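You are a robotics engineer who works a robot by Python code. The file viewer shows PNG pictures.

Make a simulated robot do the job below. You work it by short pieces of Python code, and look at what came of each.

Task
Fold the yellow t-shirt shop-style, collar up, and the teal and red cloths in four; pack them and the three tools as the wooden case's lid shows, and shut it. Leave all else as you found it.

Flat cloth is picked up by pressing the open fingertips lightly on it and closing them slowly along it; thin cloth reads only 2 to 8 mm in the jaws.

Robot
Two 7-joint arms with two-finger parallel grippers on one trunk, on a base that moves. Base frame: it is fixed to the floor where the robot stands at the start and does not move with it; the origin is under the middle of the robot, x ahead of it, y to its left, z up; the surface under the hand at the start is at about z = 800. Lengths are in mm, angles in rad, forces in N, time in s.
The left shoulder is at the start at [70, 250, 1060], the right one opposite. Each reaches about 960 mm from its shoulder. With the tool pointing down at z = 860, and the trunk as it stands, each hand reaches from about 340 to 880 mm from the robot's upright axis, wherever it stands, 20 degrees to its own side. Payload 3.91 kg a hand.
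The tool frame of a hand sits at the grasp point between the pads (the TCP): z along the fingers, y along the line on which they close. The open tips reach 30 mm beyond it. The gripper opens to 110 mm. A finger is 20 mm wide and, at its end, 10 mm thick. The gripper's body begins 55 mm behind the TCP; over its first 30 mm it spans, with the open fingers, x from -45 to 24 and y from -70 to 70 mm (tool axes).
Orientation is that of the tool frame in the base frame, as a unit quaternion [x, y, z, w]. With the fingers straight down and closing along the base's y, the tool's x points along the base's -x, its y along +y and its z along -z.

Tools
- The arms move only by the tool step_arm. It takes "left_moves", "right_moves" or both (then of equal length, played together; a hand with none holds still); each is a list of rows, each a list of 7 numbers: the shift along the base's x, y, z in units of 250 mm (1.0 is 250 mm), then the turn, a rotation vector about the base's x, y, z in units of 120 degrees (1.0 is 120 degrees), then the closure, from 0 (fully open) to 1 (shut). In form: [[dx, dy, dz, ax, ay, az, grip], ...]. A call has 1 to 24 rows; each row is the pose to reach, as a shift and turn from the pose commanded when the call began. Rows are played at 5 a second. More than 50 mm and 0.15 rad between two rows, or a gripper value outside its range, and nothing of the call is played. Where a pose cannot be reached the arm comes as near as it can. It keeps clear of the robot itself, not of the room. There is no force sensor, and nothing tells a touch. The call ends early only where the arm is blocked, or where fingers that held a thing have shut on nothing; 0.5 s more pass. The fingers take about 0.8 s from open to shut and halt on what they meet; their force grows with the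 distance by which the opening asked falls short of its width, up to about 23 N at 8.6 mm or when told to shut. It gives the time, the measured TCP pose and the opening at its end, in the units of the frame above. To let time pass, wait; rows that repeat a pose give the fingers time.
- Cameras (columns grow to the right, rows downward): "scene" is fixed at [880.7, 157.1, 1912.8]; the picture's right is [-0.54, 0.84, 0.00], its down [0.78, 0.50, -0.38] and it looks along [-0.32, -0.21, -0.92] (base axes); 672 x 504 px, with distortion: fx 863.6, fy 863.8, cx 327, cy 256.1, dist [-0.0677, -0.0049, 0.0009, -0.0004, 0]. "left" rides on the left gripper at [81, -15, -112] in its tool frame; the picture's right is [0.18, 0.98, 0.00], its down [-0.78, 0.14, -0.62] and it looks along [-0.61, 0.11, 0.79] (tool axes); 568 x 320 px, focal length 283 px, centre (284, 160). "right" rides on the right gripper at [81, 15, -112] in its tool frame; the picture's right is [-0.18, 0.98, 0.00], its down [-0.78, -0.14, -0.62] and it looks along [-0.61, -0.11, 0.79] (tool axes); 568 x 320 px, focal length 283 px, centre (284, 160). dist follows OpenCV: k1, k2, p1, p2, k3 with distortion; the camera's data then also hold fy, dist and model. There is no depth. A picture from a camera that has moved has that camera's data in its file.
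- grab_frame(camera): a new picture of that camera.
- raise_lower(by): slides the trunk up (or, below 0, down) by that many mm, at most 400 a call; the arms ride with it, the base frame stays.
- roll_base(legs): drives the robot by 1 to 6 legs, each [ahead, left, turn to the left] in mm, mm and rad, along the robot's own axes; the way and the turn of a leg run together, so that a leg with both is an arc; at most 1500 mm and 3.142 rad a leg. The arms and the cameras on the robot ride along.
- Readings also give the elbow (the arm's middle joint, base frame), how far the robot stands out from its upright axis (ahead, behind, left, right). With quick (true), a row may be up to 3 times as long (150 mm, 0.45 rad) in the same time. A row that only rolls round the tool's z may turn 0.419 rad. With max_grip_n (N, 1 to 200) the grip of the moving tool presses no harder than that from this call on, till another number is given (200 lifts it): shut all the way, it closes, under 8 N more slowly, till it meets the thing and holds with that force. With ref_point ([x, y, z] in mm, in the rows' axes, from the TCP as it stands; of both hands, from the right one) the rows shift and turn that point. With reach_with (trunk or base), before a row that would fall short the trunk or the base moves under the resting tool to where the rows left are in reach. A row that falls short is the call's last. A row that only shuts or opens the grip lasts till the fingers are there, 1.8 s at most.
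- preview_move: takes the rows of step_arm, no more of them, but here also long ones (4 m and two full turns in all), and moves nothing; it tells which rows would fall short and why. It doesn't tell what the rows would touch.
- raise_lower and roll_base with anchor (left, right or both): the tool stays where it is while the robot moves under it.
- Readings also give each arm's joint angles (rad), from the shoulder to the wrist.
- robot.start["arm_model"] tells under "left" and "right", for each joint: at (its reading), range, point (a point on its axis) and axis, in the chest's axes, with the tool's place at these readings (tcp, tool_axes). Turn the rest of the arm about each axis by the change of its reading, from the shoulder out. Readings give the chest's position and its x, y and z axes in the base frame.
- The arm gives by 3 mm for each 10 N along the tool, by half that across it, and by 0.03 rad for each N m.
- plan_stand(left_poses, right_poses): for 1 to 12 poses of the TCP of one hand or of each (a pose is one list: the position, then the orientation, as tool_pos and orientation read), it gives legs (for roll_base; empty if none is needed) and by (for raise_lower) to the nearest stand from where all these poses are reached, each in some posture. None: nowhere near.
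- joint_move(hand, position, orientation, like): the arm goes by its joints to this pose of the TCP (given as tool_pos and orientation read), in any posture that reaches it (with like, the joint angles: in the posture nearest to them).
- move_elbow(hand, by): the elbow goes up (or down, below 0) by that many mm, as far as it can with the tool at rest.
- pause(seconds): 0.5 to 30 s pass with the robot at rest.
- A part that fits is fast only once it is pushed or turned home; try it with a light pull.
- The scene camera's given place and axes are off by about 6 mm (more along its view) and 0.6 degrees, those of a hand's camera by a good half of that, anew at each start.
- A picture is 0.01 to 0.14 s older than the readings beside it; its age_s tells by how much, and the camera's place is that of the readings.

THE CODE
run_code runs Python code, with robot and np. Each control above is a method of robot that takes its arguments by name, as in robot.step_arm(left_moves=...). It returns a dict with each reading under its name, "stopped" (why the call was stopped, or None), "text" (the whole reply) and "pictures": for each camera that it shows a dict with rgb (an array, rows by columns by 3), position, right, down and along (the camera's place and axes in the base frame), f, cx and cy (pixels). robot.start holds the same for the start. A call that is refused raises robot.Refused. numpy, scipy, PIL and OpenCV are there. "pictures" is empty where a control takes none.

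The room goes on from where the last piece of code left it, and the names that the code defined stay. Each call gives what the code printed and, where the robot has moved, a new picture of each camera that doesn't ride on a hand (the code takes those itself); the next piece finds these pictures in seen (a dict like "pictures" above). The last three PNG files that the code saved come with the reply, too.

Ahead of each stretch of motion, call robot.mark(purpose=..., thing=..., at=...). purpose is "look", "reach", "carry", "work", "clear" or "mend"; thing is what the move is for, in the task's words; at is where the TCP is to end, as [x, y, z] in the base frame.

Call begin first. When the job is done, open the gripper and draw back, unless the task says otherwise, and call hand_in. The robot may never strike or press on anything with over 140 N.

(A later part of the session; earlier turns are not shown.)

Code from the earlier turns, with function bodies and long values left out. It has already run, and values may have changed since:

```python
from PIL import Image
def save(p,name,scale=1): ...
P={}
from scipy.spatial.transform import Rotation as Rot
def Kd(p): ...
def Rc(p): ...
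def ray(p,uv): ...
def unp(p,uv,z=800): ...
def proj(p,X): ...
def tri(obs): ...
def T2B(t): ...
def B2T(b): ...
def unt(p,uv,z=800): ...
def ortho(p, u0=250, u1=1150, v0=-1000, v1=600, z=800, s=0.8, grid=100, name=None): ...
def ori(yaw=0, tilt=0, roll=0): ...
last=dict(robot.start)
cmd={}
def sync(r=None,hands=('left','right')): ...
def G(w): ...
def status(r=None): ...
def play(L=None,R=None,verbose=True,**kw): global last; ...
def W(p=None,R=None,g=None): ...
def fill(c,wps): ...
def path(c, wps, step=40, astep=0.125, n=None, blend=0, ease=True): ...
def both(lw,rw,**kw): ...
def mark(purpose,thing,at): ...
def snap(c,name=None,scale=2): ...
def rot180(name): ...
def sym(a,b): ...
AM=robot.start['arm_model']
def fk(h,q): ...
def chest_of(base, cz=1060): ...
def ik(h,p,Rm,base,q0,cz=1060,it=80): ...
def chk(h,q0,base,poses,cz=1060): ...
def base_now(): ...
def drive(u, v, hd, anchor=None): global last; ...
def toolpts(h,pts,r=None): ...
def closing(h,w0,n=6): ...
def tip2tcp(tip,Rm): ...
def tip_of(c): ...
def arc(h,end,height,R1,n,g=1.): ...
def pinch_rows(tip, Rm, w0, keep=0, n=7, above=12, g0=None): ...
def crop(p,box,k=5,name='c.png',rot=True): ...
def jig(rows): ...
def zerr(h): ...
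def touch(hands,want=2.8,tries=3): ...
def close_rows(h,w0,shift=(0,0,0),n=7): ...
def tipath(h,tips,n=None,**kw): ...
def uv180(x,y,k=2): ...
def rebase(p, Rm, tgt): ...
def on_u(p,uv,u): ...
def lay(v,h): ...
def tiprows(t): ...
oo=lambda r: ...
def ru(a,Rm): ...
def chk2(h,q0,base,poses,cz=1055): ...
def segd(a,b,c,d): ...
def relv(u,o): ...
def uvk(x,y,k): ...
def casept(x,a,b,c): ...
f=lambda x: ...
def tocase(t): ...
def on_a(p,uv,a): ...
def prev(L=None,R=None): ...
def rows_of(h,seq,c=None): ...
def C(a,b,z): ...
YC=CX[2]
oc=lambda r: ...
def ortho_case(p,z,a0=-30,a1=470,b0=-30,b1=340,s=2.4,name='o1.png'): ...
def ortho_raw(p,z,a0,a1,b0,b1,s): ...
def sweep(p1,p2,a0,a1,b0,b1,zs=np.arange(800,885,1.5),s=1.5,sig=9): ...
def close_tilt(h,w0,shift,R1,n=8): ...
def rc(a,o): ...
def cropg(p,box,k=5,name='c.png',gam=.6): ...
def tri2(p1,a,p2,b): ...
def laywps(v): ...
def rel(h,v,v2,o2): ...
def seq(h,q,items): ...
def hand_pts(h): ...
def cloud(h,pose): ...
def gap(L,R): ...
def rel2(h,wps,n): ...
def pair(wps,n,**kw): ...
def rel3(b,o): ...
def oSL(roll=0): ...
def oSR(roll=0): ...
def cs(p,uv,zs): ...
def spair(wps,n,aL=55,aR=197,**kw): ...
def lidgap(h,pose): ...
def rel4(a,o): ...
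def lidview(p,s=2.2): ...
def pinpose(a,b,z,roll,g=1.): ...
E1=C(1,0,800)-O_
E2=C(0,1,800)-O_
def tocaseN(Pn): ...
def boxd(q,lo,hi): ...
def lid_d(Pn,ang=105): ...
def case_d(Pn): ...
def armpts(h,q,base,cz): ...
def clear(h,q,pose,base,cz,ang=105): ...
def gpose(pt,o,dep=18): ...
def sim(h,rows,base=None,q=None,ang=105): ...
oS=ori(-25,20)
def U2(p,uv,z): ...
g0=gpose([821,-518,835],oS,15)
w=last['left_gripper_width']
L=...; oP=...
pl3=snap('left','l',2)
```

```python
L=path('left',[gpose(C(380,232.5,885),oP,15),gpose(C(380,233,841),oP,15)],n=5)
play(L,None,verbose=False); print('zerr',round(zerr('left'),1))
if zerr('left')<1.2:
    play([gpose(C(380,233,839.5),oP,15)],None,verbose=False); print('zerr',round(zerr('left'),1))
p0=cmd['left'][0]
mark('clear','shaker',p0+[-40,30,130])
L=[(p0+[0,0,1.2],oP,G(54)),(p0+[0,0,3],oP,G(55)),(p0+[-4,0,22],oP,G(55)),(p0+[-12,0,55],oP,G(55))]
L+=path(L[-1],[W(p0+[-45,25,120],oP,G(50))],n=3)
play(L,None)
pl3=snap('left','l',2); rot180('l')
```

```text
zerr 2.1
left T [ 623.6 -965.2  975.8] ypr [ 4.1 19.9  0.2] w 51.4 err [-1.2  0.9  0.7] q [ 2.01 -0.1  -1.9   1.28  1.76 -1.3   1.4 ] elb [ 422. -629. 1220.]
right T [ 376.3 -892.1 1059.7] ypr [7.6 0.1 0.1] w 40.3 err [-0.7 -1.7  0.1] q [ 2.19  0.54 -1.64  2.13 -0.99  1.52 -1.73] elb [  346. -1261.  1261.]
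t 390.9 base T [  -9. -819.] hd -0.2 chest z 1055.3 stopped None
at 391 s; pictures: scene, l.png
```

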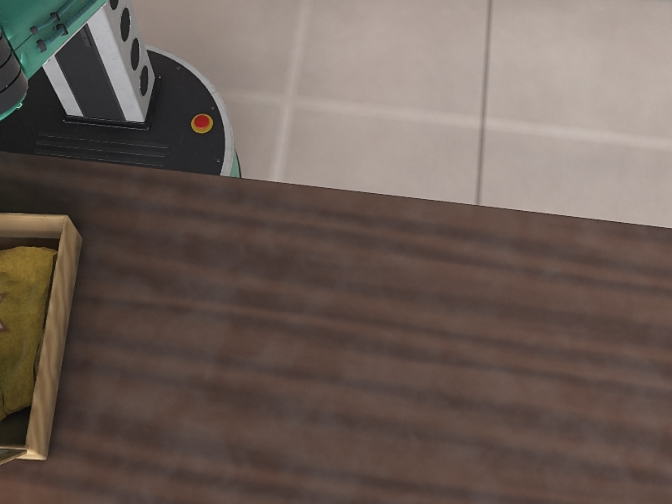

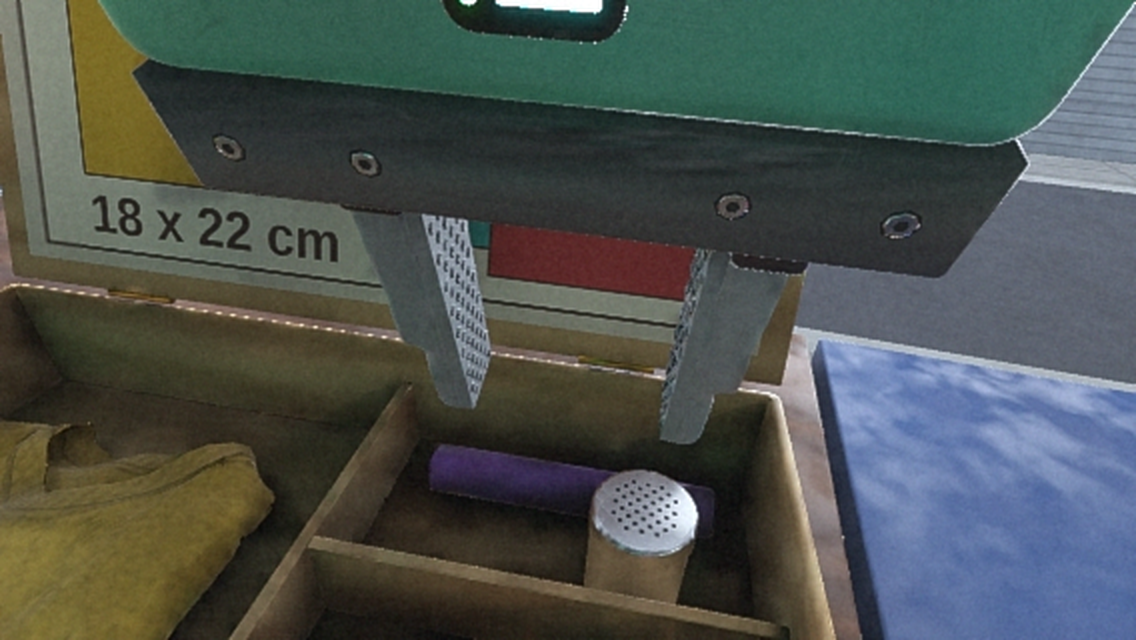

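```python
L=path('left',[W([590,-720,990],ori(-5,22),G(46)),W([650,-480,985],ori(-25,28),G(44)),W([790,-400,965],ori(-35,30),G(44))],n=18,blend=70)
q=sim('left',L); print(min(gap(L,[cmd['right']])))
r=prev(L,None)
if 'every row is in reach' in r['text']:
    mark('reach','stamp',[790,-400,965])
    play(L,None)
    drive(165,-400,-70,anchor='left')
```

```text
lid [120, 122, 125, 127, 129, 129, 126, 118, 106, 96, 99, 99, 105, 114, 117, 117, 128, 137] 
win 147 err 0 elb [ 345. -293. 1126.] q [ 1.83  0.81 -1.88  1.03  2.02 -1.09 -0.47]
40
every row is in reach
left T [ 789.8 -399.7  965.5] ypr [-34.9  29.9   0.2] w 45.4 err [-0.2  0.3  0.5] q [ 1.84  0.81 -1.87  1.03  2.   -1.1  -0.47] elb [ 341. -294. 1127.]
right T [ 376.4 -890.2 1059.8] ypr [ 7.6  0.1 -0. ] w 40.3 err [-0.6  0.2  0.2] q [ 2.2   0.54 -1.64  2.13 -0.98  1.52 -1.73] elb [  346. -1261.  1260.]
t 395.8 base T [  -9. -819.] hd -0.2 chest z 1054.1 stopped None
left T [ 793.3 -414.5  966.1] ypr [-35.9  29.9   0. ] w 45.4 err [0. 0. 0.] q [ 2.24  2.37 -1.49  2.45  1.35 -1.86  0.55] elb [635. -91. 887.]
right T [ 228.5 -792.4 1059.9] ypr [-63.3   0.1   0. ] w 40.3 err [0. 0. 0.] q [ 2.19  0.54 -1.64  2.12 -0.99  1.52 -1.73] elb [-132. -886. 1259.]
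t 406.2 base T [ 169. -408.] hd -71.0 chest z 1054.5 stopped None
at 406 s; pictures: scene
```

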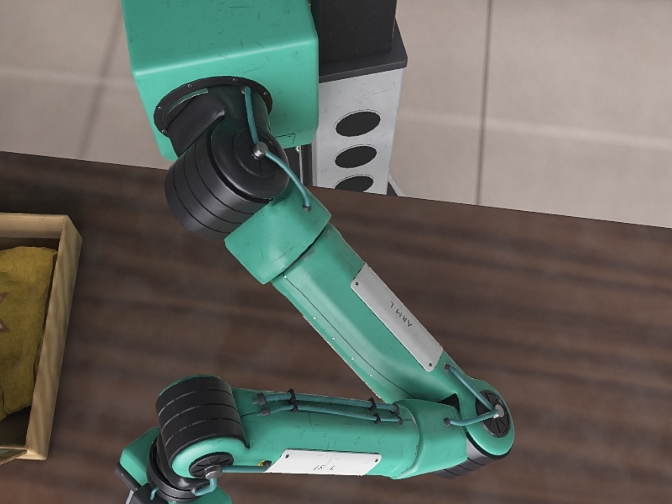

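```python
mark('reach','stamp',[890,-600,930])
last=robot.move_elbow(hand='left',by=150); print(last['text'][:200]); sync(last); status()
oT=ori(-90,33)
L=path('left',[W([872,-440,950],ori(-75,33),G(44)),W([886,-530,935],oT,G(44)),W([888,-640,925],oT,G(44))],n=11,blend=30)
q=sim('left',L)
r=prev(L,None)
```

```text
t: 407.7
left_tool_pos: [894.0, -31.4, 966.2]
left_orientation: [0.087, 0.962, -0.021, 0.257]
left_gripper_width: 45.4
left_joint angles: [1.639, 2.447, -1.297, 2.45, 1.477, -1.389, 0.627]
left_elbow:
left T [ 792.7 -414.6  966.2] ypr [-36.   29.9   0.3] w 45.4 err [0. 0. 0.] q [ 1.64  2.45 -1.3   2.45  1.48 -1.39  0.63] elb [ 587.  -23. 1039.]
right T [ 228.2 -792.6 1059.9] ypr [-63.3   0.1   0. ] w 40.3 err [0. 0. 0.] q [ 2.19  0.54 -1.64  2.12 -0.99  1.52 -1.73] elb [-132. -886. 1259.]
t 407.7 base T [ 169. -408.] hd -71.0 chest z 1053.5 stopped None
lid [122, 123, 125, 129, 134, 127, 100, 73, 49, 35, 33] 
win 28 err 0 elb [ 771. -188. 1038.] q [ 1.74  1.83 -1.62  1.9   1.72 -1.14 -0.29]
every row is in reach
at 408 s; pictures: scene
```

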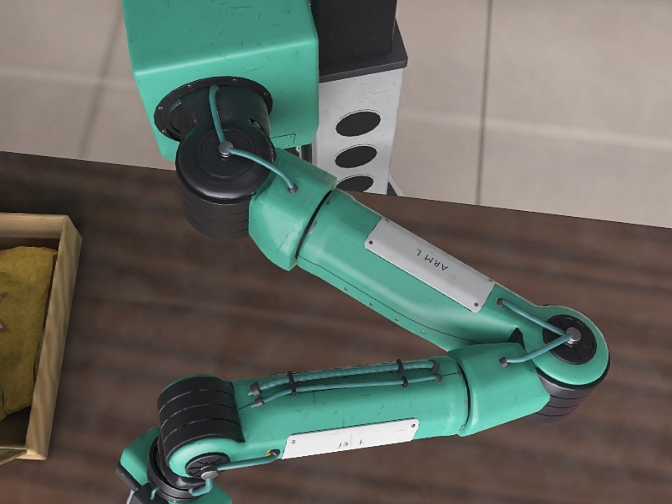

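```python
L=path('left',[W([868,-440,955],ori(-72,33),G(44)),W([884,-540,940],oT,G(44))],n=9,blend=30)
q=sim('left',L)
r=prev(L,None)
if 'every row is in reach' in r['text']:
    play(L,None)
    pl3=snap('left','l',2); rot180('l')
```

```text
lid [122, 122, 124, 126, 130, 125, 102, 78, 68] 
win 32 err 0 elb [ 715. -116. 1021.] q [ 1.76  2.07 -1.55  1.97  1.8  -1.26 -0.44]
every row is in reach
left T [ 884.5 -540.1  940.6] ypr [-89.5  32.8  -0.6] w 45.4 err [ 0.5 -0.1  0.6] q [ 1.76  2.06 -1.54  1.96  1.81 -1.26 -0.43] elb [ 716. -115. 1023.]
right T [ 228.4 -792.3 1059.9] ypr [-63.3   0.1   0. ] w 40.3 err [0.2 0.4 0. ] q [ 2.19  0.54 -1.64  2.12 -0.99  1.52 -1.73] elb [-132. -886. 1259.]
t 409.9 base T [ 169. -408.] hd -71.0 chest z 1054.5 stopped None
at 410 s; pictures: scene, l.png
```

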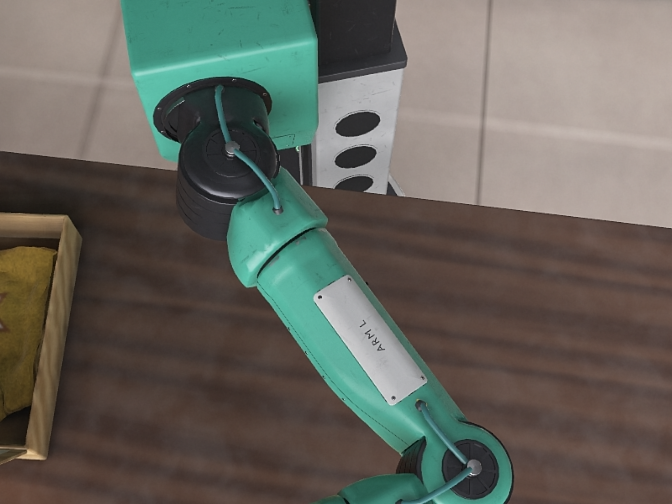

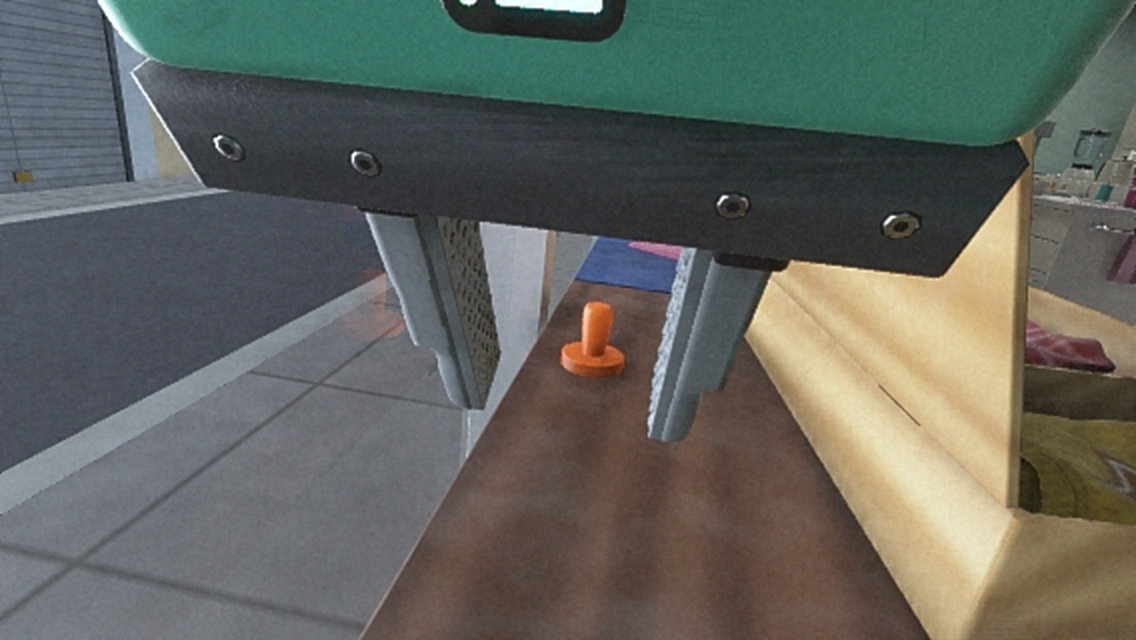

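```python
print('disc',[U2(pl3,uv,z) for uv,z in [((592,377),800),((560,360),805),((624,364),805),((592,356),810)]])
print('top',[U2(pl3,(598,306),z) for z in (845,850,855)])
print('mirror',[U2(pl3,uv,z) for uv,z in [((375,323),805),((345,320),805),((372,272),850)]])
print('table edge',[U2(pl3,uv,800) for uv in [(575,280),(470,455),(362,637)]])
for uv in [(1007,505),(1020,250),(1025,180)]:
    r_=B2T(ray(pl3,np.array(uv180(*uv,2)))[0]);p0=B2T(pl3['position']);c0_=tocase(p0);c1=tocase(p0+r_*100)-c0_
    t=-c0_[0]/c1[0];print('lid edge at a=0',np.round(c0_+t*c1))
crop(pl3,(165,125,325,200),k=8,name='c.png')
```

```text
disc [array([ 892. , -819.8]), array([ 920.2, -831.3]), array([ 868.6, -843.7]), array([ 895.2, -838.1])]
top [array([ 897.2, -863.1]), array([ 896.3, -847.7]), array([ 895.3, -832.2])]
mirror [array([1086.6, -847. ]), array([1112.2, -843.2]), array([1089.9, -849. ])]
table edge [array([  943.8, -1093. ]), array([ 949.4, -687.7]), array([ 950.7, -561.6])]
lid edge at a=0 [  0. 314.  77.]
lid edge at a=0 [  0. 343. 167.]
lid edge at a=0 [  0. 349. 187.]
at 410 s; pictures: c.png
```

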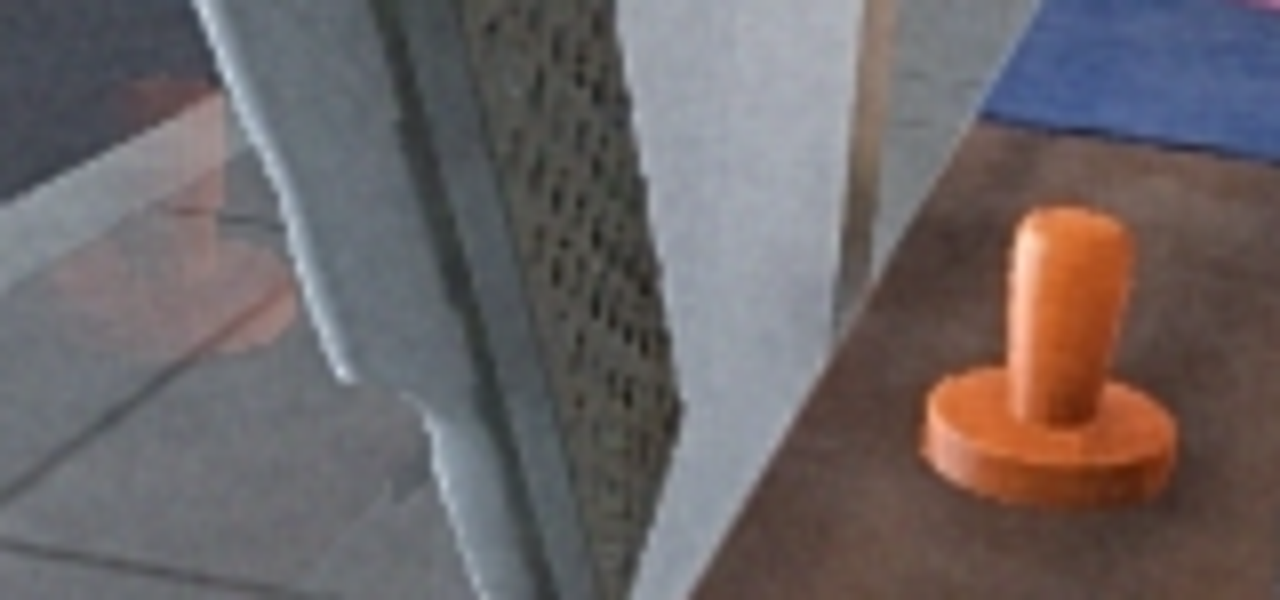

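```python
g0=gpose([895,-845,838],oT,18);ax=B2T(oT.apply([0,0,1.]))
L=path('left',[W([891,-700,925],oT,G(44)),W(g0[0]-ax*45,oT,G(44))],n=10,blend=30)
q=sim('left',L+[g0])
r=prev(L,None)
if 'every row is in reach' in r['text']:
    mark('reach','stamp',g0[0])
    play(L,None)
    pl3=snap('left','l',2); rot180('l')
    print(clear('left',np.array(last['left_joint angles']),cmd['left'],tuple(base_now()),last['chest position'][2]))
```

```text
lid [57, 44, 34, 32, 31, 32, 33, 34, 35, 35, 37] 
win 21 err 0 elb [ 828. -370. 1056.] q [ 1.61  1.35 -1.73  1.56  1.67 -0.88 -0.16]
every row is in reach
left T [ 895.7 -811.3  889.8] ypr [-89.8  33.   -0.3] w 45.4 err [ 0.7 -0.6 -1. ] q [ 1.66  1.41 -1.69  1.61  1.68 -0.98 -0.16] elb [ 824. -342. 1060.]
right T [ 228.6 -792.5 1059.9] ypr [-63.3   0.1   0. ] w 40.3 err [0.4 0.1 0. ] q [ 2.19  0.54 -1.64  2.13 -0.99  1.52 -1.73] elb [-132. -886. 1260.]
t 412.2 base T [ 169. -408.] hd -71.0 chest z 1054.4 stopped None
{'lid': np.float64(34.89548507173386), 'win': np.float64(21.0), 'tab': np.float64(188.8997010349508), 'case': np.float64(182.77948067970533)}
at 412 s; pictures: scene, l.png
```

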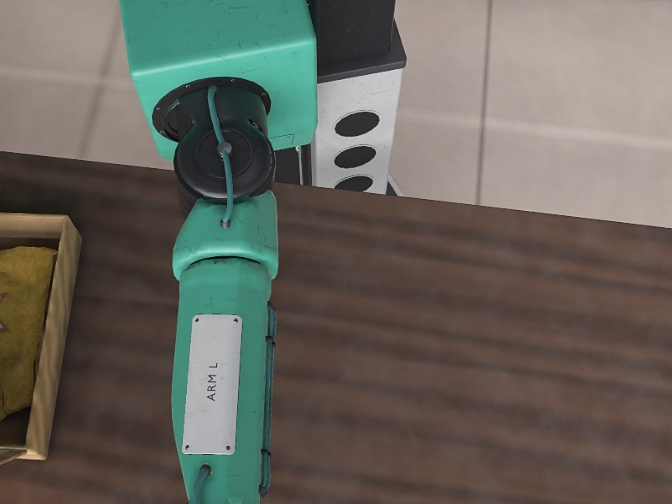

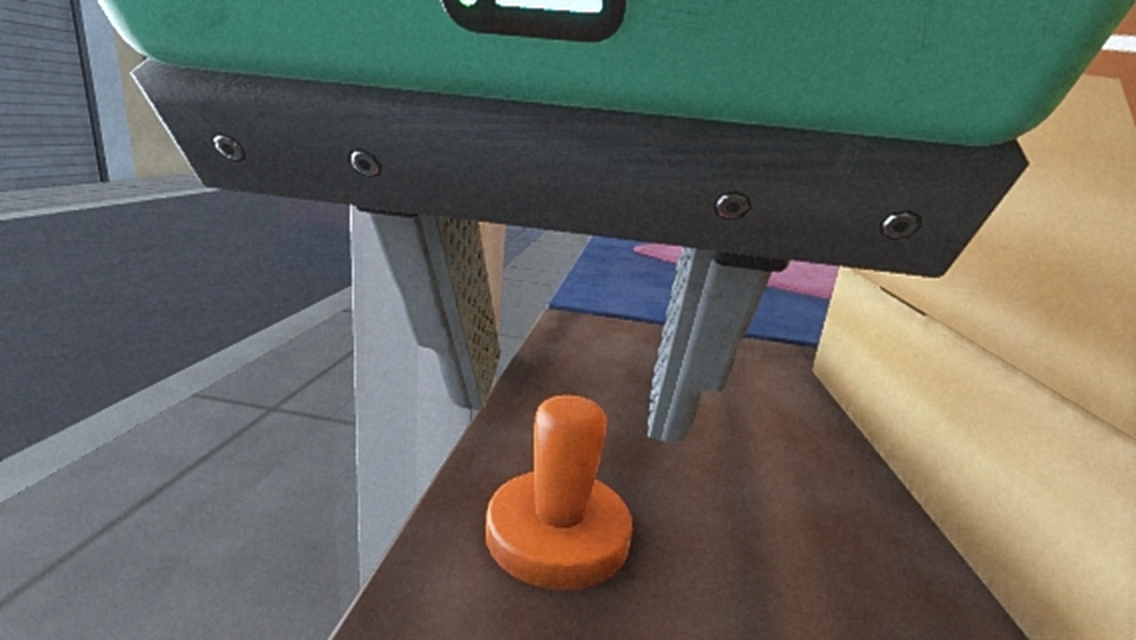

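```python
print('disc',[U2(pl3,uv,z) for uv,z in [((558,589),800),((486,528),805),((633,532),805)]],'top',[U2(pl3,(571,408),z) for z in (848,851,854)])
g0=gpose([895,-845,840],oT,16)
L=path('left',[W(g0[0],oT,G(42))],n=3);L+=[(g0[0]+[0,0,-.1],oT,1.)]
play(L,None)
w=last['left_gripper_width']
pl3=snap('left','l',2); rot180('l')
if 14<w<26:
    mark('carry','stamp',[790,-430,985])
    L=path('left',[W(g0[0]+[-2,15,45],oT),W([888,-640,935],oT),W([882,-520,955],oT),W([820,-450,985],ori(-60,33))],n=15,blend=30)
    q=sim('left',L); r=prev(L,None)
```

```text
disc [array([ 891.1, -823.7]), array([ 919.4, -838.9]), array([ 869.1, -850.6])] top [array([ 896.3, -853.7]), array([ 895.8, -848.1]), array([ 895.3, -842.5])]
left T [ 895.5 -836.2  853.5] ypr [-89.7  32.9  -0.5] w 22.6 err [0.5 0.1 0.2] q [ 1.59  1.34 -1.7   1.54  1.68 -0.89 -0.17] elb [ 827. -369. 1055.]
right T [ 228.5 -792.5 1060. ] ypr [-63.3   0.1   0. ] w 40.3 err [0.3 0.1 0.1] q [ 2.19  0.54 -1.64  2.13 -0.99  1.52 -1.73] elb [-133. -886. 1260.]
t 413.9 base T [ 169. -408.] hd -71.0 chest z 1054.4 stopped None
lid [35, 32, 31, 31, 30, 30, 30, 39, 53, 76, 84, 88, 96, 105, 109] 
win 21 err 0 elb [ 620.  -45. 1018.] q [ 1.72  2.36 -1.32  2.3   1.65 -1.34  0.14]
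every row is in reach
at 414 s; pictures: scene, l.png
```

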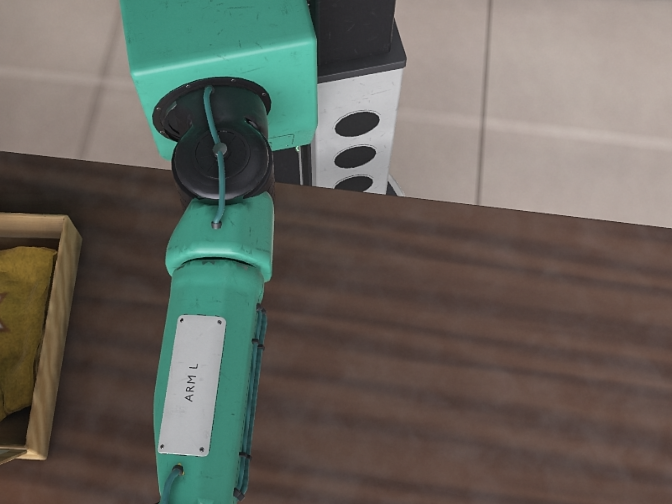

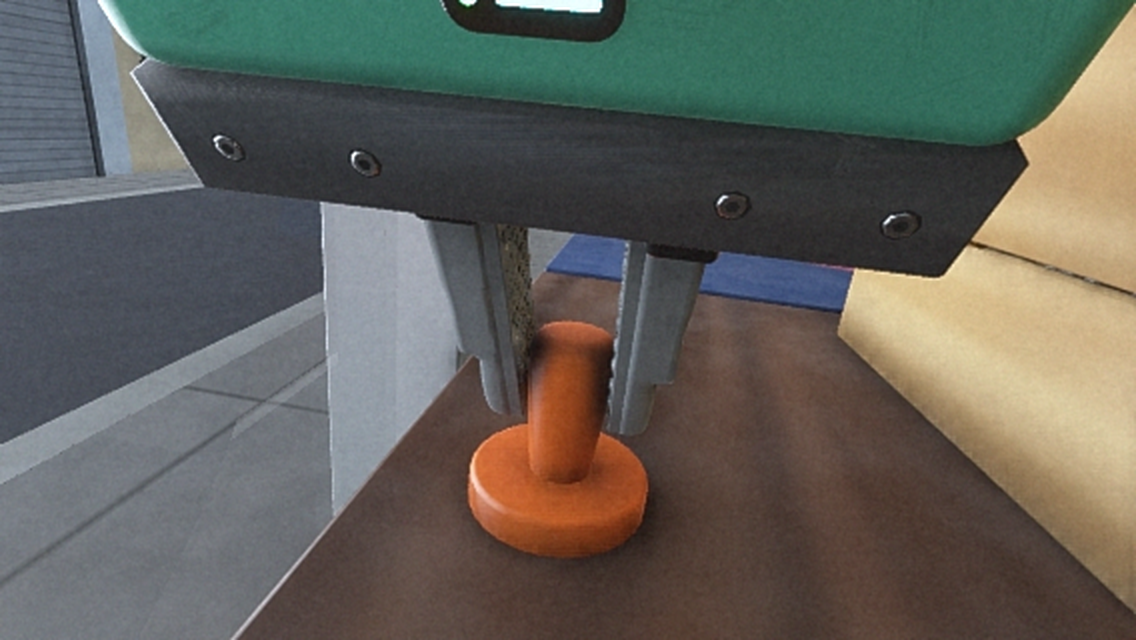

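```python
L=path('left',[W(g0[0]+[-2,15,45],oT),W([888,-640,935],oT),W([880,-510,965],oT)],n=12,blend=30)
q=sim('left',L); r=prev(L,None)
if 'every row is in reach' in r['text']:
    play(L,None)
    pl3=snap('left','l',2); rot180('l')
p=P['r2'];print(np.round(B2T(p['position'])))
uv=proj(p,T2B(C(222,392,1180)));print(uv)
im=Image.fromarray(p['rgb'].astype(np.uint8)).rotate(180)
x,y=568-uv[0],320-uv[1]
im.crop((int(x-70),int(y-40),int(x+70),int(y+40))).resize((1260,720),Image.BICUBIC).save('c.png')
```

```text
lid [35, 33, 31, 31, 31, 30, 30, 30, 38, 51, 75, 89] 
win 21 err 0 elb [ 699. -102. 1016.] q [ 1.78  2.12 -1.48  1.98  1.84 -1.35 -0.47]
every row is in reach
left T [ 880.4 -510.3  964.5] ypr [-89.6  32.8  -0.6] w 22.6 err [ 0.4 -0.3 -0.5] q [ 1.78  2.11 -1.48  1.97  1.84 -1.36 -0.46] elb [ 701. -100. 1017.]
right T [ 228.6 -792.7 1059.8] ypr [-63.3   0.1   0. ] w 40.3 err [ 0.4 -0.1 -0.1] q [ 2.19  0.54 -1.64  2.12 -0.99  1.52 -1.73] elb [-132. -886. 1259.]
t 416.8 base T [ 169. -408.] hd -71.0 chest z 1054.9 stopped None
[ 370. -669. 1200.]
[297.10433069 158.26303357]
at 417 s; pictures: scene, l.png, c.png
```

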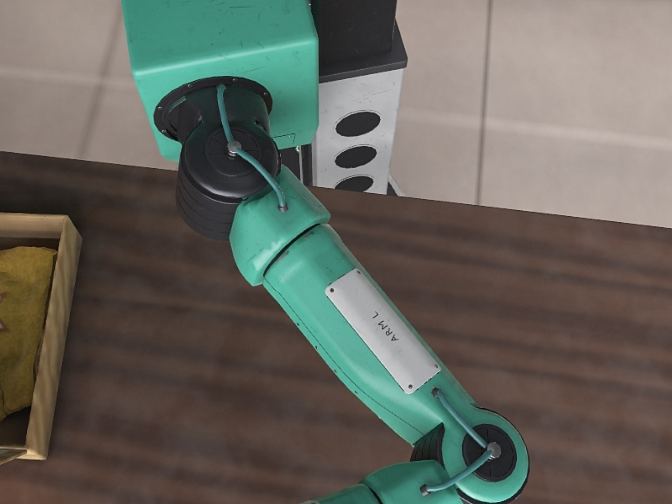

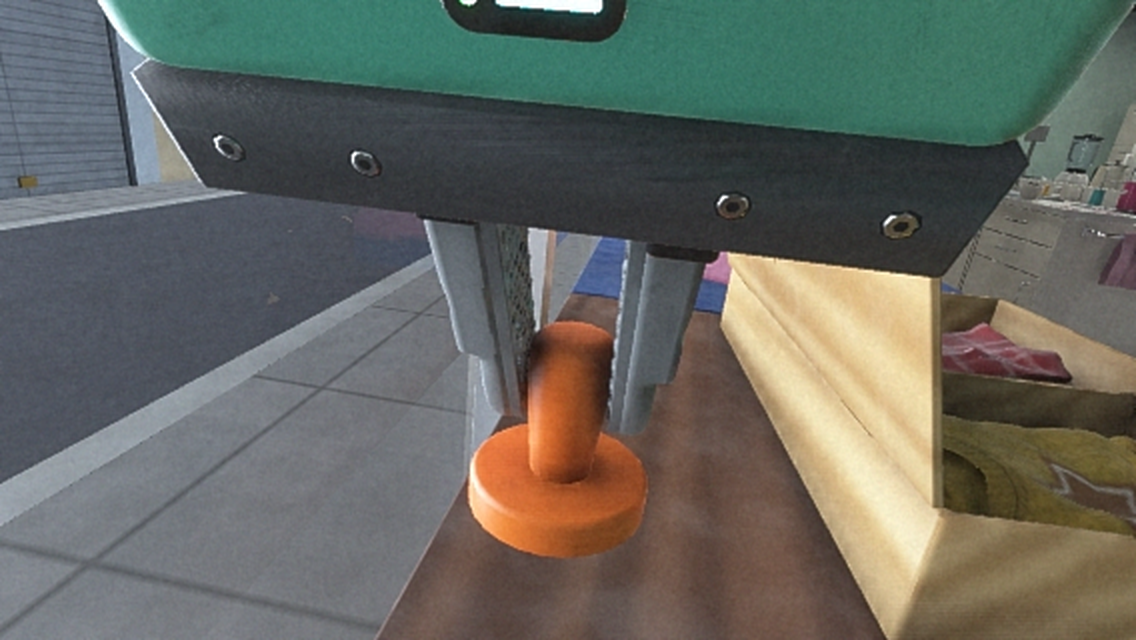

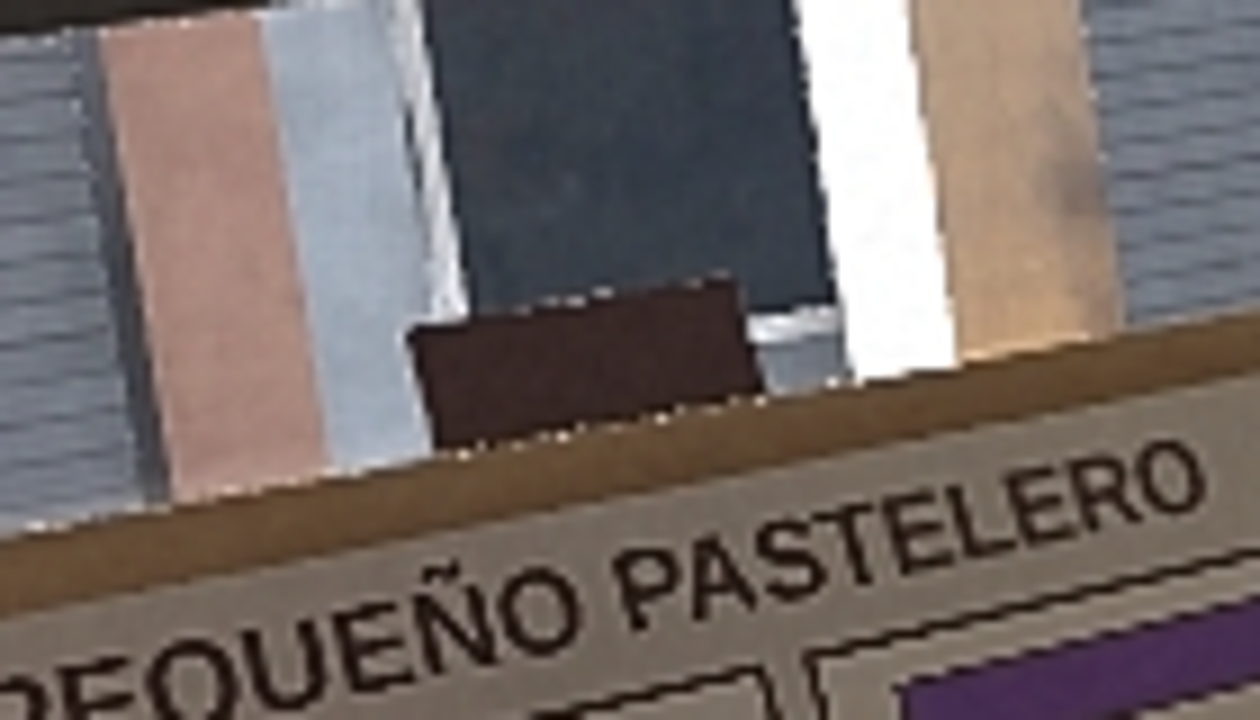

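```python
Z=np.array([0,0,1.]);HB,HZ=308.,877.
def lidframe(th):
    t=np.radians(th);return -np.cos(t)*E2+np.sin(t)*Z, np.sin(t)*E2+np.cos(t)*Z
def lidpose(th,thh,s,gam,cam,r=316,a=222,n=3,g=1.):
    er,en=lidframe(th);hr,hn=lidframe(thh);gm=np.radians(gam)
    z=-np.cos(gm)*hr+s*np.sin(gm)*E1;x=cam*(np.sin(gm)*hr+s*np.cos(gm)*E1);y=np.cross(z,x)
    o=Rot.from_matrix(np.stack([T2B(x),T2B(y),T2B(z)],1))
    tip=C(a,HB,HZ)+er*r+en*n
    return (tip-z*30,o,g)
def test(h,base,cz,gam,cam,q0,lead=(85,20),verbose=False):
    s=1 if h=='left' else -1;q=q0;worst=0;mar=9;ch=999;lc=999
    lim=np.array(AM[h]['range'])
    for th in np.linspace(106,0,12):
        thh=lead[1]+(lead[0]-lead[1])*th/106
        ps_=lidpose(th,thh,s,gam,cam)
        q,e,a,el=ik(h,ps_[0],ps_[1],base,q,cz)
        worst=max(worst,e+a*300);m=np.minimum(q-lim[:,0],lim[:,1]-q);mar=min(mar,m.min())
        A,r_=armpts(h,q,base,cz);lc=min(lc,(lid_d(A,th)-r_).min(),(A[:,2]-800-r_).min())
        c,Rb=chest_of(base,cz);Pn=np.vstack([cloud(h,ps_)]);loc=(T2B(Pn)-c)@Rb
        ch=min(ch,boxd(loc,np.array([-150,-180,-115]),np.array([225,180,200])).min())
        if verbose: print(round(th),np.round(ps_[0]),q.round(2),round(e),el.round(0))
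    return round(worst),round(mar,2),round(ch),round(lc)
qs={'left':np.array([1.9,.3,-1.8,1.4,1.8,-1.3,0.]),'right':np.array(last['right_joint angles'])}
out=[]
for h in ('left','right'):
    for base in [(20,-700,0),(60,-700,0),(20,-620,0),(60,-620,0),(60,-760,0)]:
        for cz in (1055,1130):
            for gam,cam in ((45,-1),(52,1)):
                out.append((h,base,cz,gam,cam,test(h,base,cz,gam,cam,qs[h])))
for x in out:
    if x[-1][0]<8: print(x)
```

```text
('left', (20, -700, 0), 1130, 45, -1, (0, np.float64(0.16), -29, 75))
('left', (60, -700, 0), 1055, 45, -1, (0, np.float64(0.06), -80, 75))
('left', (60, -700, 0), 1130, 45, -1, (0, np.float64(0.09), -63, 75))
('left', (60, -620, 0), 1130, 45, -1, (0, np.float64(0.02), -63, 75))
at 417 s; pictures: none, as the robot has not moved
```

```python
out=[]
for base in [(20,-700,0),(60,-700,0),(60,-760,0),(20,-780,0),(60,-820,0),(60,-650,-10)]:
    for cz in (1200,1280,1350):
        for gam,cam in ((45,-1),(30,-1),(52,1)):
            for lead in ((85,20),(78,28)):
                out.append(('left',base,cz,gam,cam,lead,test('left',base,cz,gam,cam,qs['left'],lead)))
ok_=[x for x in out if x[-1][0]<3]
for x in sorted(ok_,key=lambda x:-min(x[-1][1]*200,x[-1][2]))[:14]: print(x)
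```

```text
('left', (20, -700, 0), 1350, 45, -1, (78, 28), (0, np.float64(0.39), 60, 93))
('left', (20, -700, 0), 1350, 45, -1, (85, 20), (0, np.float64(0.38), 57, 75))
('left', (20, -780, 0), 1350, 45, -1, (85, 20), (0, np.float64(0.25), 57, 75))
('left', (20, -780, 0), 1350, 45, -1, (78, 28), (0, np.float64(0.25), 60, 95))
('left', (20, -780, 0), 1350, 30, -1, (78, 28), (0, np.float64(0.17), 31, 111))
('left', (60, -650, -10), 1350, 45, -1, (78, 28), (0, np.float64(0.27), 28, 81))
('left', (60, -650, -10), 1350, 45, -1, (85, 20), (0, np.float64(0.21), 26, 74))
('left', (60, -700, 0), 1350, 45, -1, (85, 20), (0, np.float64(0.29), 23, 75))
('left', (60, -700, 0), 1350, 45, -1, (78, 28), (0, np.float64(0.31), 23, 85))
('left', (60, -760, 0), 1350, 45, -1, (85, 20), (0, np.float64(0.2), 23, 75))
('left', (60, -760, 0), 1350, 45, -1, (78, 28), (0, np.float64(0.2), 23, 88))
('left', (60, -820, 0), 1350, 45, -1, (78, 28), (0, np.float64(0.12), 23, 95))
('left', (20, -780, 0), 1350, 30, -1, (85, 20), (0, np.float64(0.11), 29, 87))
('left', (60, -820, 0), 1350, 45, -1, (85, 20), (0, np.float64(0.11), 23, 75))
at 417 s; pictures: none, as the robot has not moved
```

```python
mark('carry','stamp',C(305,232,860))
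drive(20,-700,0)
oQ=ori(-6,33)
L=path('left',[W([470,-330,990],ori(-12,33)),W([560,-700,985],ori(-8,33)),gpose(C(300,215,945),oQ,16),gpose(C(304,230,905),oQ,16)],n=23,blend=60,step=45)
q=sim('left',L); print(gap(L,[cmd['right']]))
r=prev(L,None)
```

```text
left T [351.3 -61.  964.6] ypr [-18.9  32.8  -0.5] w 22.6 err [0. 0. 0.] q [ 1.78  2.11 -1.48  1.97  1.84 -1.36 -0.46] elb [ -95.  -97. 1017.]
right T [ 404.  -769.7 1059.9] ypr [ 7.6  0.1 -0.1] w 40.3 err [0. 0. 0.] q [ 2.19  0.54 -1.64  2.12 -0.99  1.52 -1.73] elb [  374. -1142.  1259.]
t 420.4 base T [  17. -703.] hd -0.1 chest z 1055.0 stopped None
lid [606, 565, 524, 483, 442, 402, 363, 326, 291, 259, 230, 207, 190, 173, 164, 155, 145, 132, 119, 106, 91, 74, 62] 
win 303 err 0 elb [ 479. -541. 1082.] q [ 1.64 -0.17 -1.6   1.25  1.09 -1.42  1.36]
[554, 512, 470, 429, 388, 348, 308, 268, 227, 186, 146, 107, 69, 39, 9, 2, 3, 3, 3, 8, 14, 42, 52]
left hand would fall short: row 17, 18, 19, 20, 21, 22, 23 (row 17: the arm would meet the other arm; short by 30.0 mm and 0.0 rad; another posture of the arm reaches the last pose; with reach_with the robot looks for a place from which the rows are in reach)
at 420 s; pictures: scene
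```

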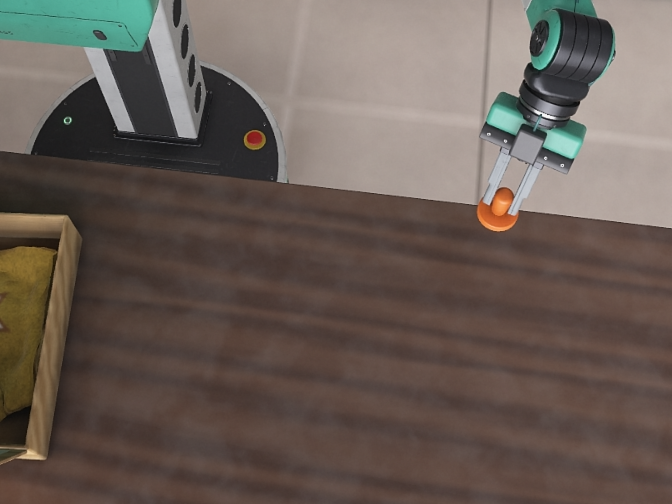

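```python
R=path('right',[W([400,-1110,1040],ori(18,0))],n=14)
print(gap(L,R))
r=prev(L,R)
if 'every row is in reach' in r['text'] and min(gap(L,R))>20:
    play(L,R)
    pl3=snap('left','l',2); rot180('l'); pr3=snap('right','r',2); rot180('r')
```

```text
[566, 549, 533, 517, 502, 487, 473, 459, 445, 430, 415, 401, 387, 360, 320, 281, 243, 209, 180, 152, 126, 113, 117]
every row is in reach
left T [ 657.2 -917.   918.8] ypr [-6.3 33.2 -0. ] w 22.6 err [-0.2 -2.8  0.4] q [ 1.65 -0.17 -1.59  1.26  1.08 -1.42  1.37] elb [ 478. -539. 1083.]
right T [  400.4 -1109.6  1040.2] ypr [17.6 -0.   0.3] w 40.3 err [0.4 0.4 0.2] q [ 2.17  1.44 -1.66  2.18 -1.19  1.93 -2.64] elb [  147. -1345.  1095.]
t 426.0 base T [  17. -703.] hd -0.1 chest z 1053.8 stopped None
at 426 s; pictures: scene, l.png, r.png
```

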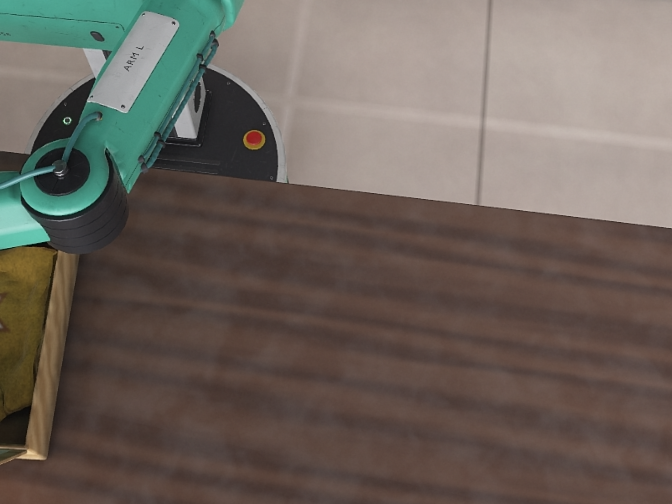

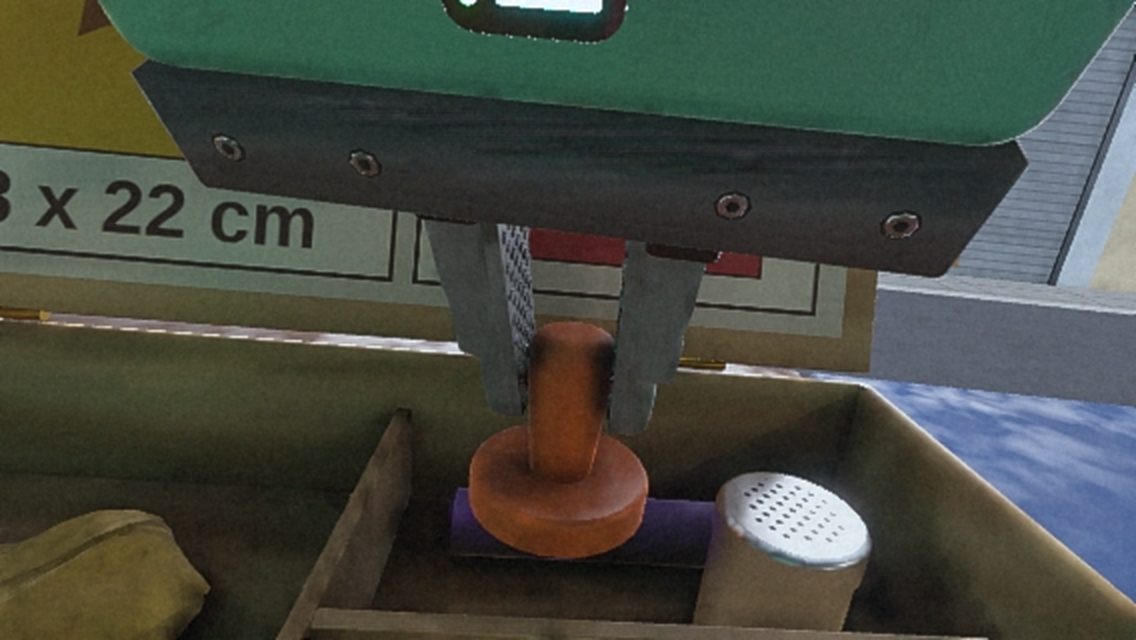

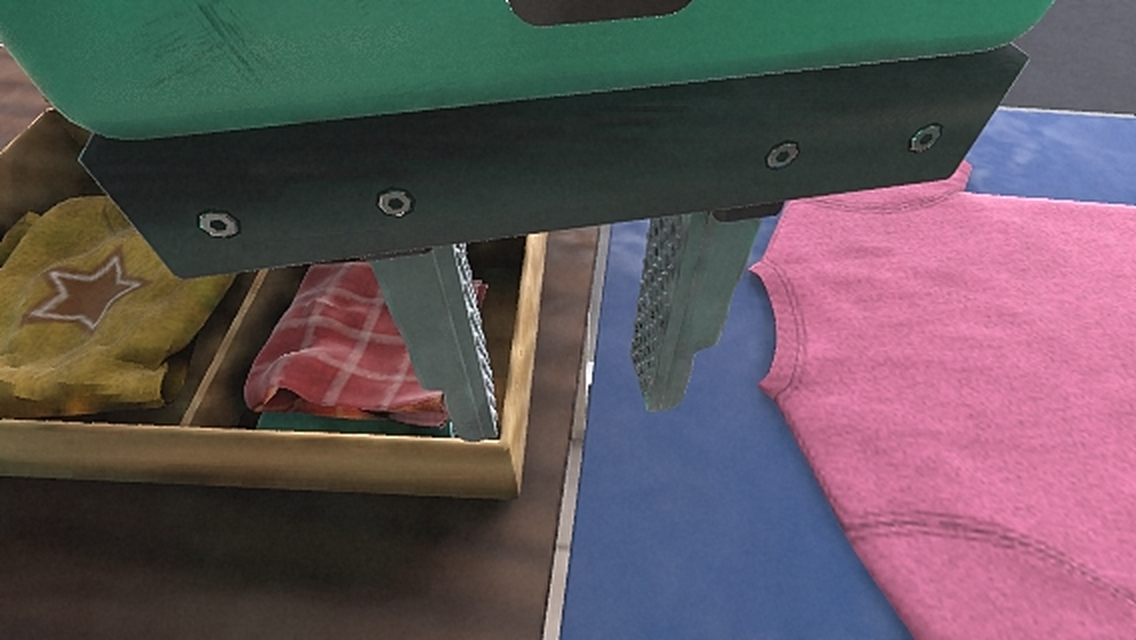

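```python
print('div far edge',[cs(pl3,uv,(845,)) for uv in [(320,608),(680,624),(320,630)]])
print('pin',[cs(pl3,uv,(818.5,)) for uv in [(460,489),(460,556),(690,501),(690,566)]])
print('disc near bottom',cs(pl3,(558,557),(865.4,)),'sides',cs(pl3,(469,492),(871,)),cs(pl3,(648,492),(871,)))
print('shaker top',cs(pl3,(793,517),(863,)), 'main div',cs(pl3,(316,608),(845,)),cs(pl3,(410,410),(845,)))
```

```text
div far edge [[(249, 206)], [(343, 206)], [(252, 199)]]
pin [[(273, 294)], [(279, 256)], [(372, 295)], [(363, 257)]]
disc near bottom [(309, 206)] sides [(284, 222)] [(334, 227)]
shaker top [(380, 230)] main div [(248, 206)] [(249, 311)]
at 426 s; pictures: none, as the robot has not moved
```

```python
L=path('left',[gpose(C(301,233.5,890),oQ,16),gpose(C(301,233.5,846),oQ,16)],n=6)
play(L,None,verbose=False); print('zerr',round(zerr('left'),1))
if zerr('left')<1.0:
    play([gpose(C(301,233.5,844.5),oQ,16)],None,verbose=False); print('zerr',round(zerr('left'),1))
p0=cmd['left'][0];ax=B2T(oQ.apply([0,0,1.]))
if last['left_tool_pos'][2]-p0[2]<4:
    mark('clear','stamp',p0-ax*130)
    L=[(p0+[0,0,1.2],oQ,G(36)),(p0-ax*6+[0,0,2],oQ,G(40)),(p0-ax*30+[0,0,4],oQ,G(40))]
    L+=path(L[-1],[W(p0-ax*60+[0,0,10],oQ),W(p0+[-95,35,115],ori(-10,25),G(40))],n=4,blend=15)
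    play(L,None)
pl3=snap('left','l',2); rot180('l')
```

```text
zerr 0.6
zerr 2.0
left T [ 565.  -876.4  973.5] ypr [-10.   25.    0.1] w 40.5 err [-0.7 -0.5  0.6] q [ 1.71 -0.05 -1.48  1.56  1.27 -1.6   1.43] elb [ 483. -492. 1112.]
right T [  399.9 -1109.7  1039.8] ypr [17.6  0.   0.4] w 40.3 err [-0.1  0.3 -0.2] q [ 2.17  1.44 -1.66  2.18 -1.19  1.93 -2.64] elb [  147. -1344.  1094.]
t 430.4 base T [  17. -703.] hd -0.1 chest z 1053.6 stopped None
at 430 s; pictures: scene, l.png
```

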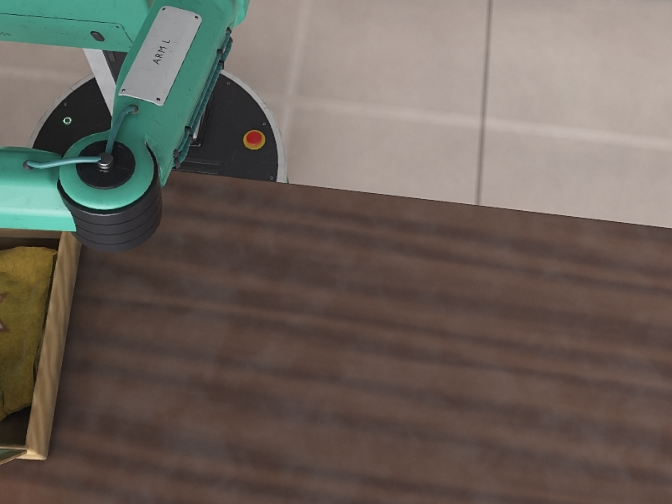

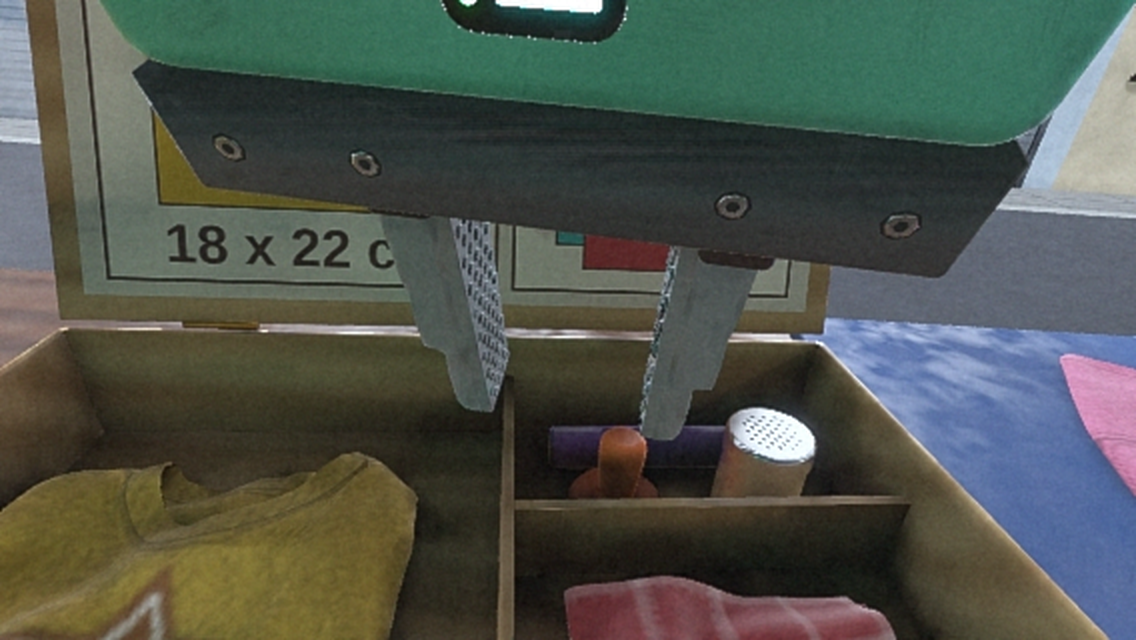

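```python
plA=pl3
mark('reach','lid of the wooden case',cmd['left'][0]+[0,0,295])
last=robot.raise_lower(by=295); sync(last); status()
pl3=snap('left','l',2); rot180('l'); pr3=snap('right','r',2); rot180('r')
a=ortho_case(pl3,828,-20,465,-20,330,2.4,'o.png')
```

```text
left T [ 565.5 -877.5 1267.4] ypr [-10.   25.    0.1] w 40.5 err [0. 0. 0.] q [ 1.72 -0.05 -1.48  1.56  1.28 -1.6   1.43] elb [ 482. -491. 1409.]
right T [  400.5 -1110.4  1333.9] ypr [17.6  0.   0.4] w 40.3 err [0. 0. 0.] q [ 2.22  1.44 -1.7   2.19 -1.19  1.92 -2.64] elb [  145. -1345.  1390.]
t 434.4 base T [  17. -703.] hd -0.1 chest z 1347.8 stopped None
at 434 s; pictures: scene, l.png, r.png, o.png
```

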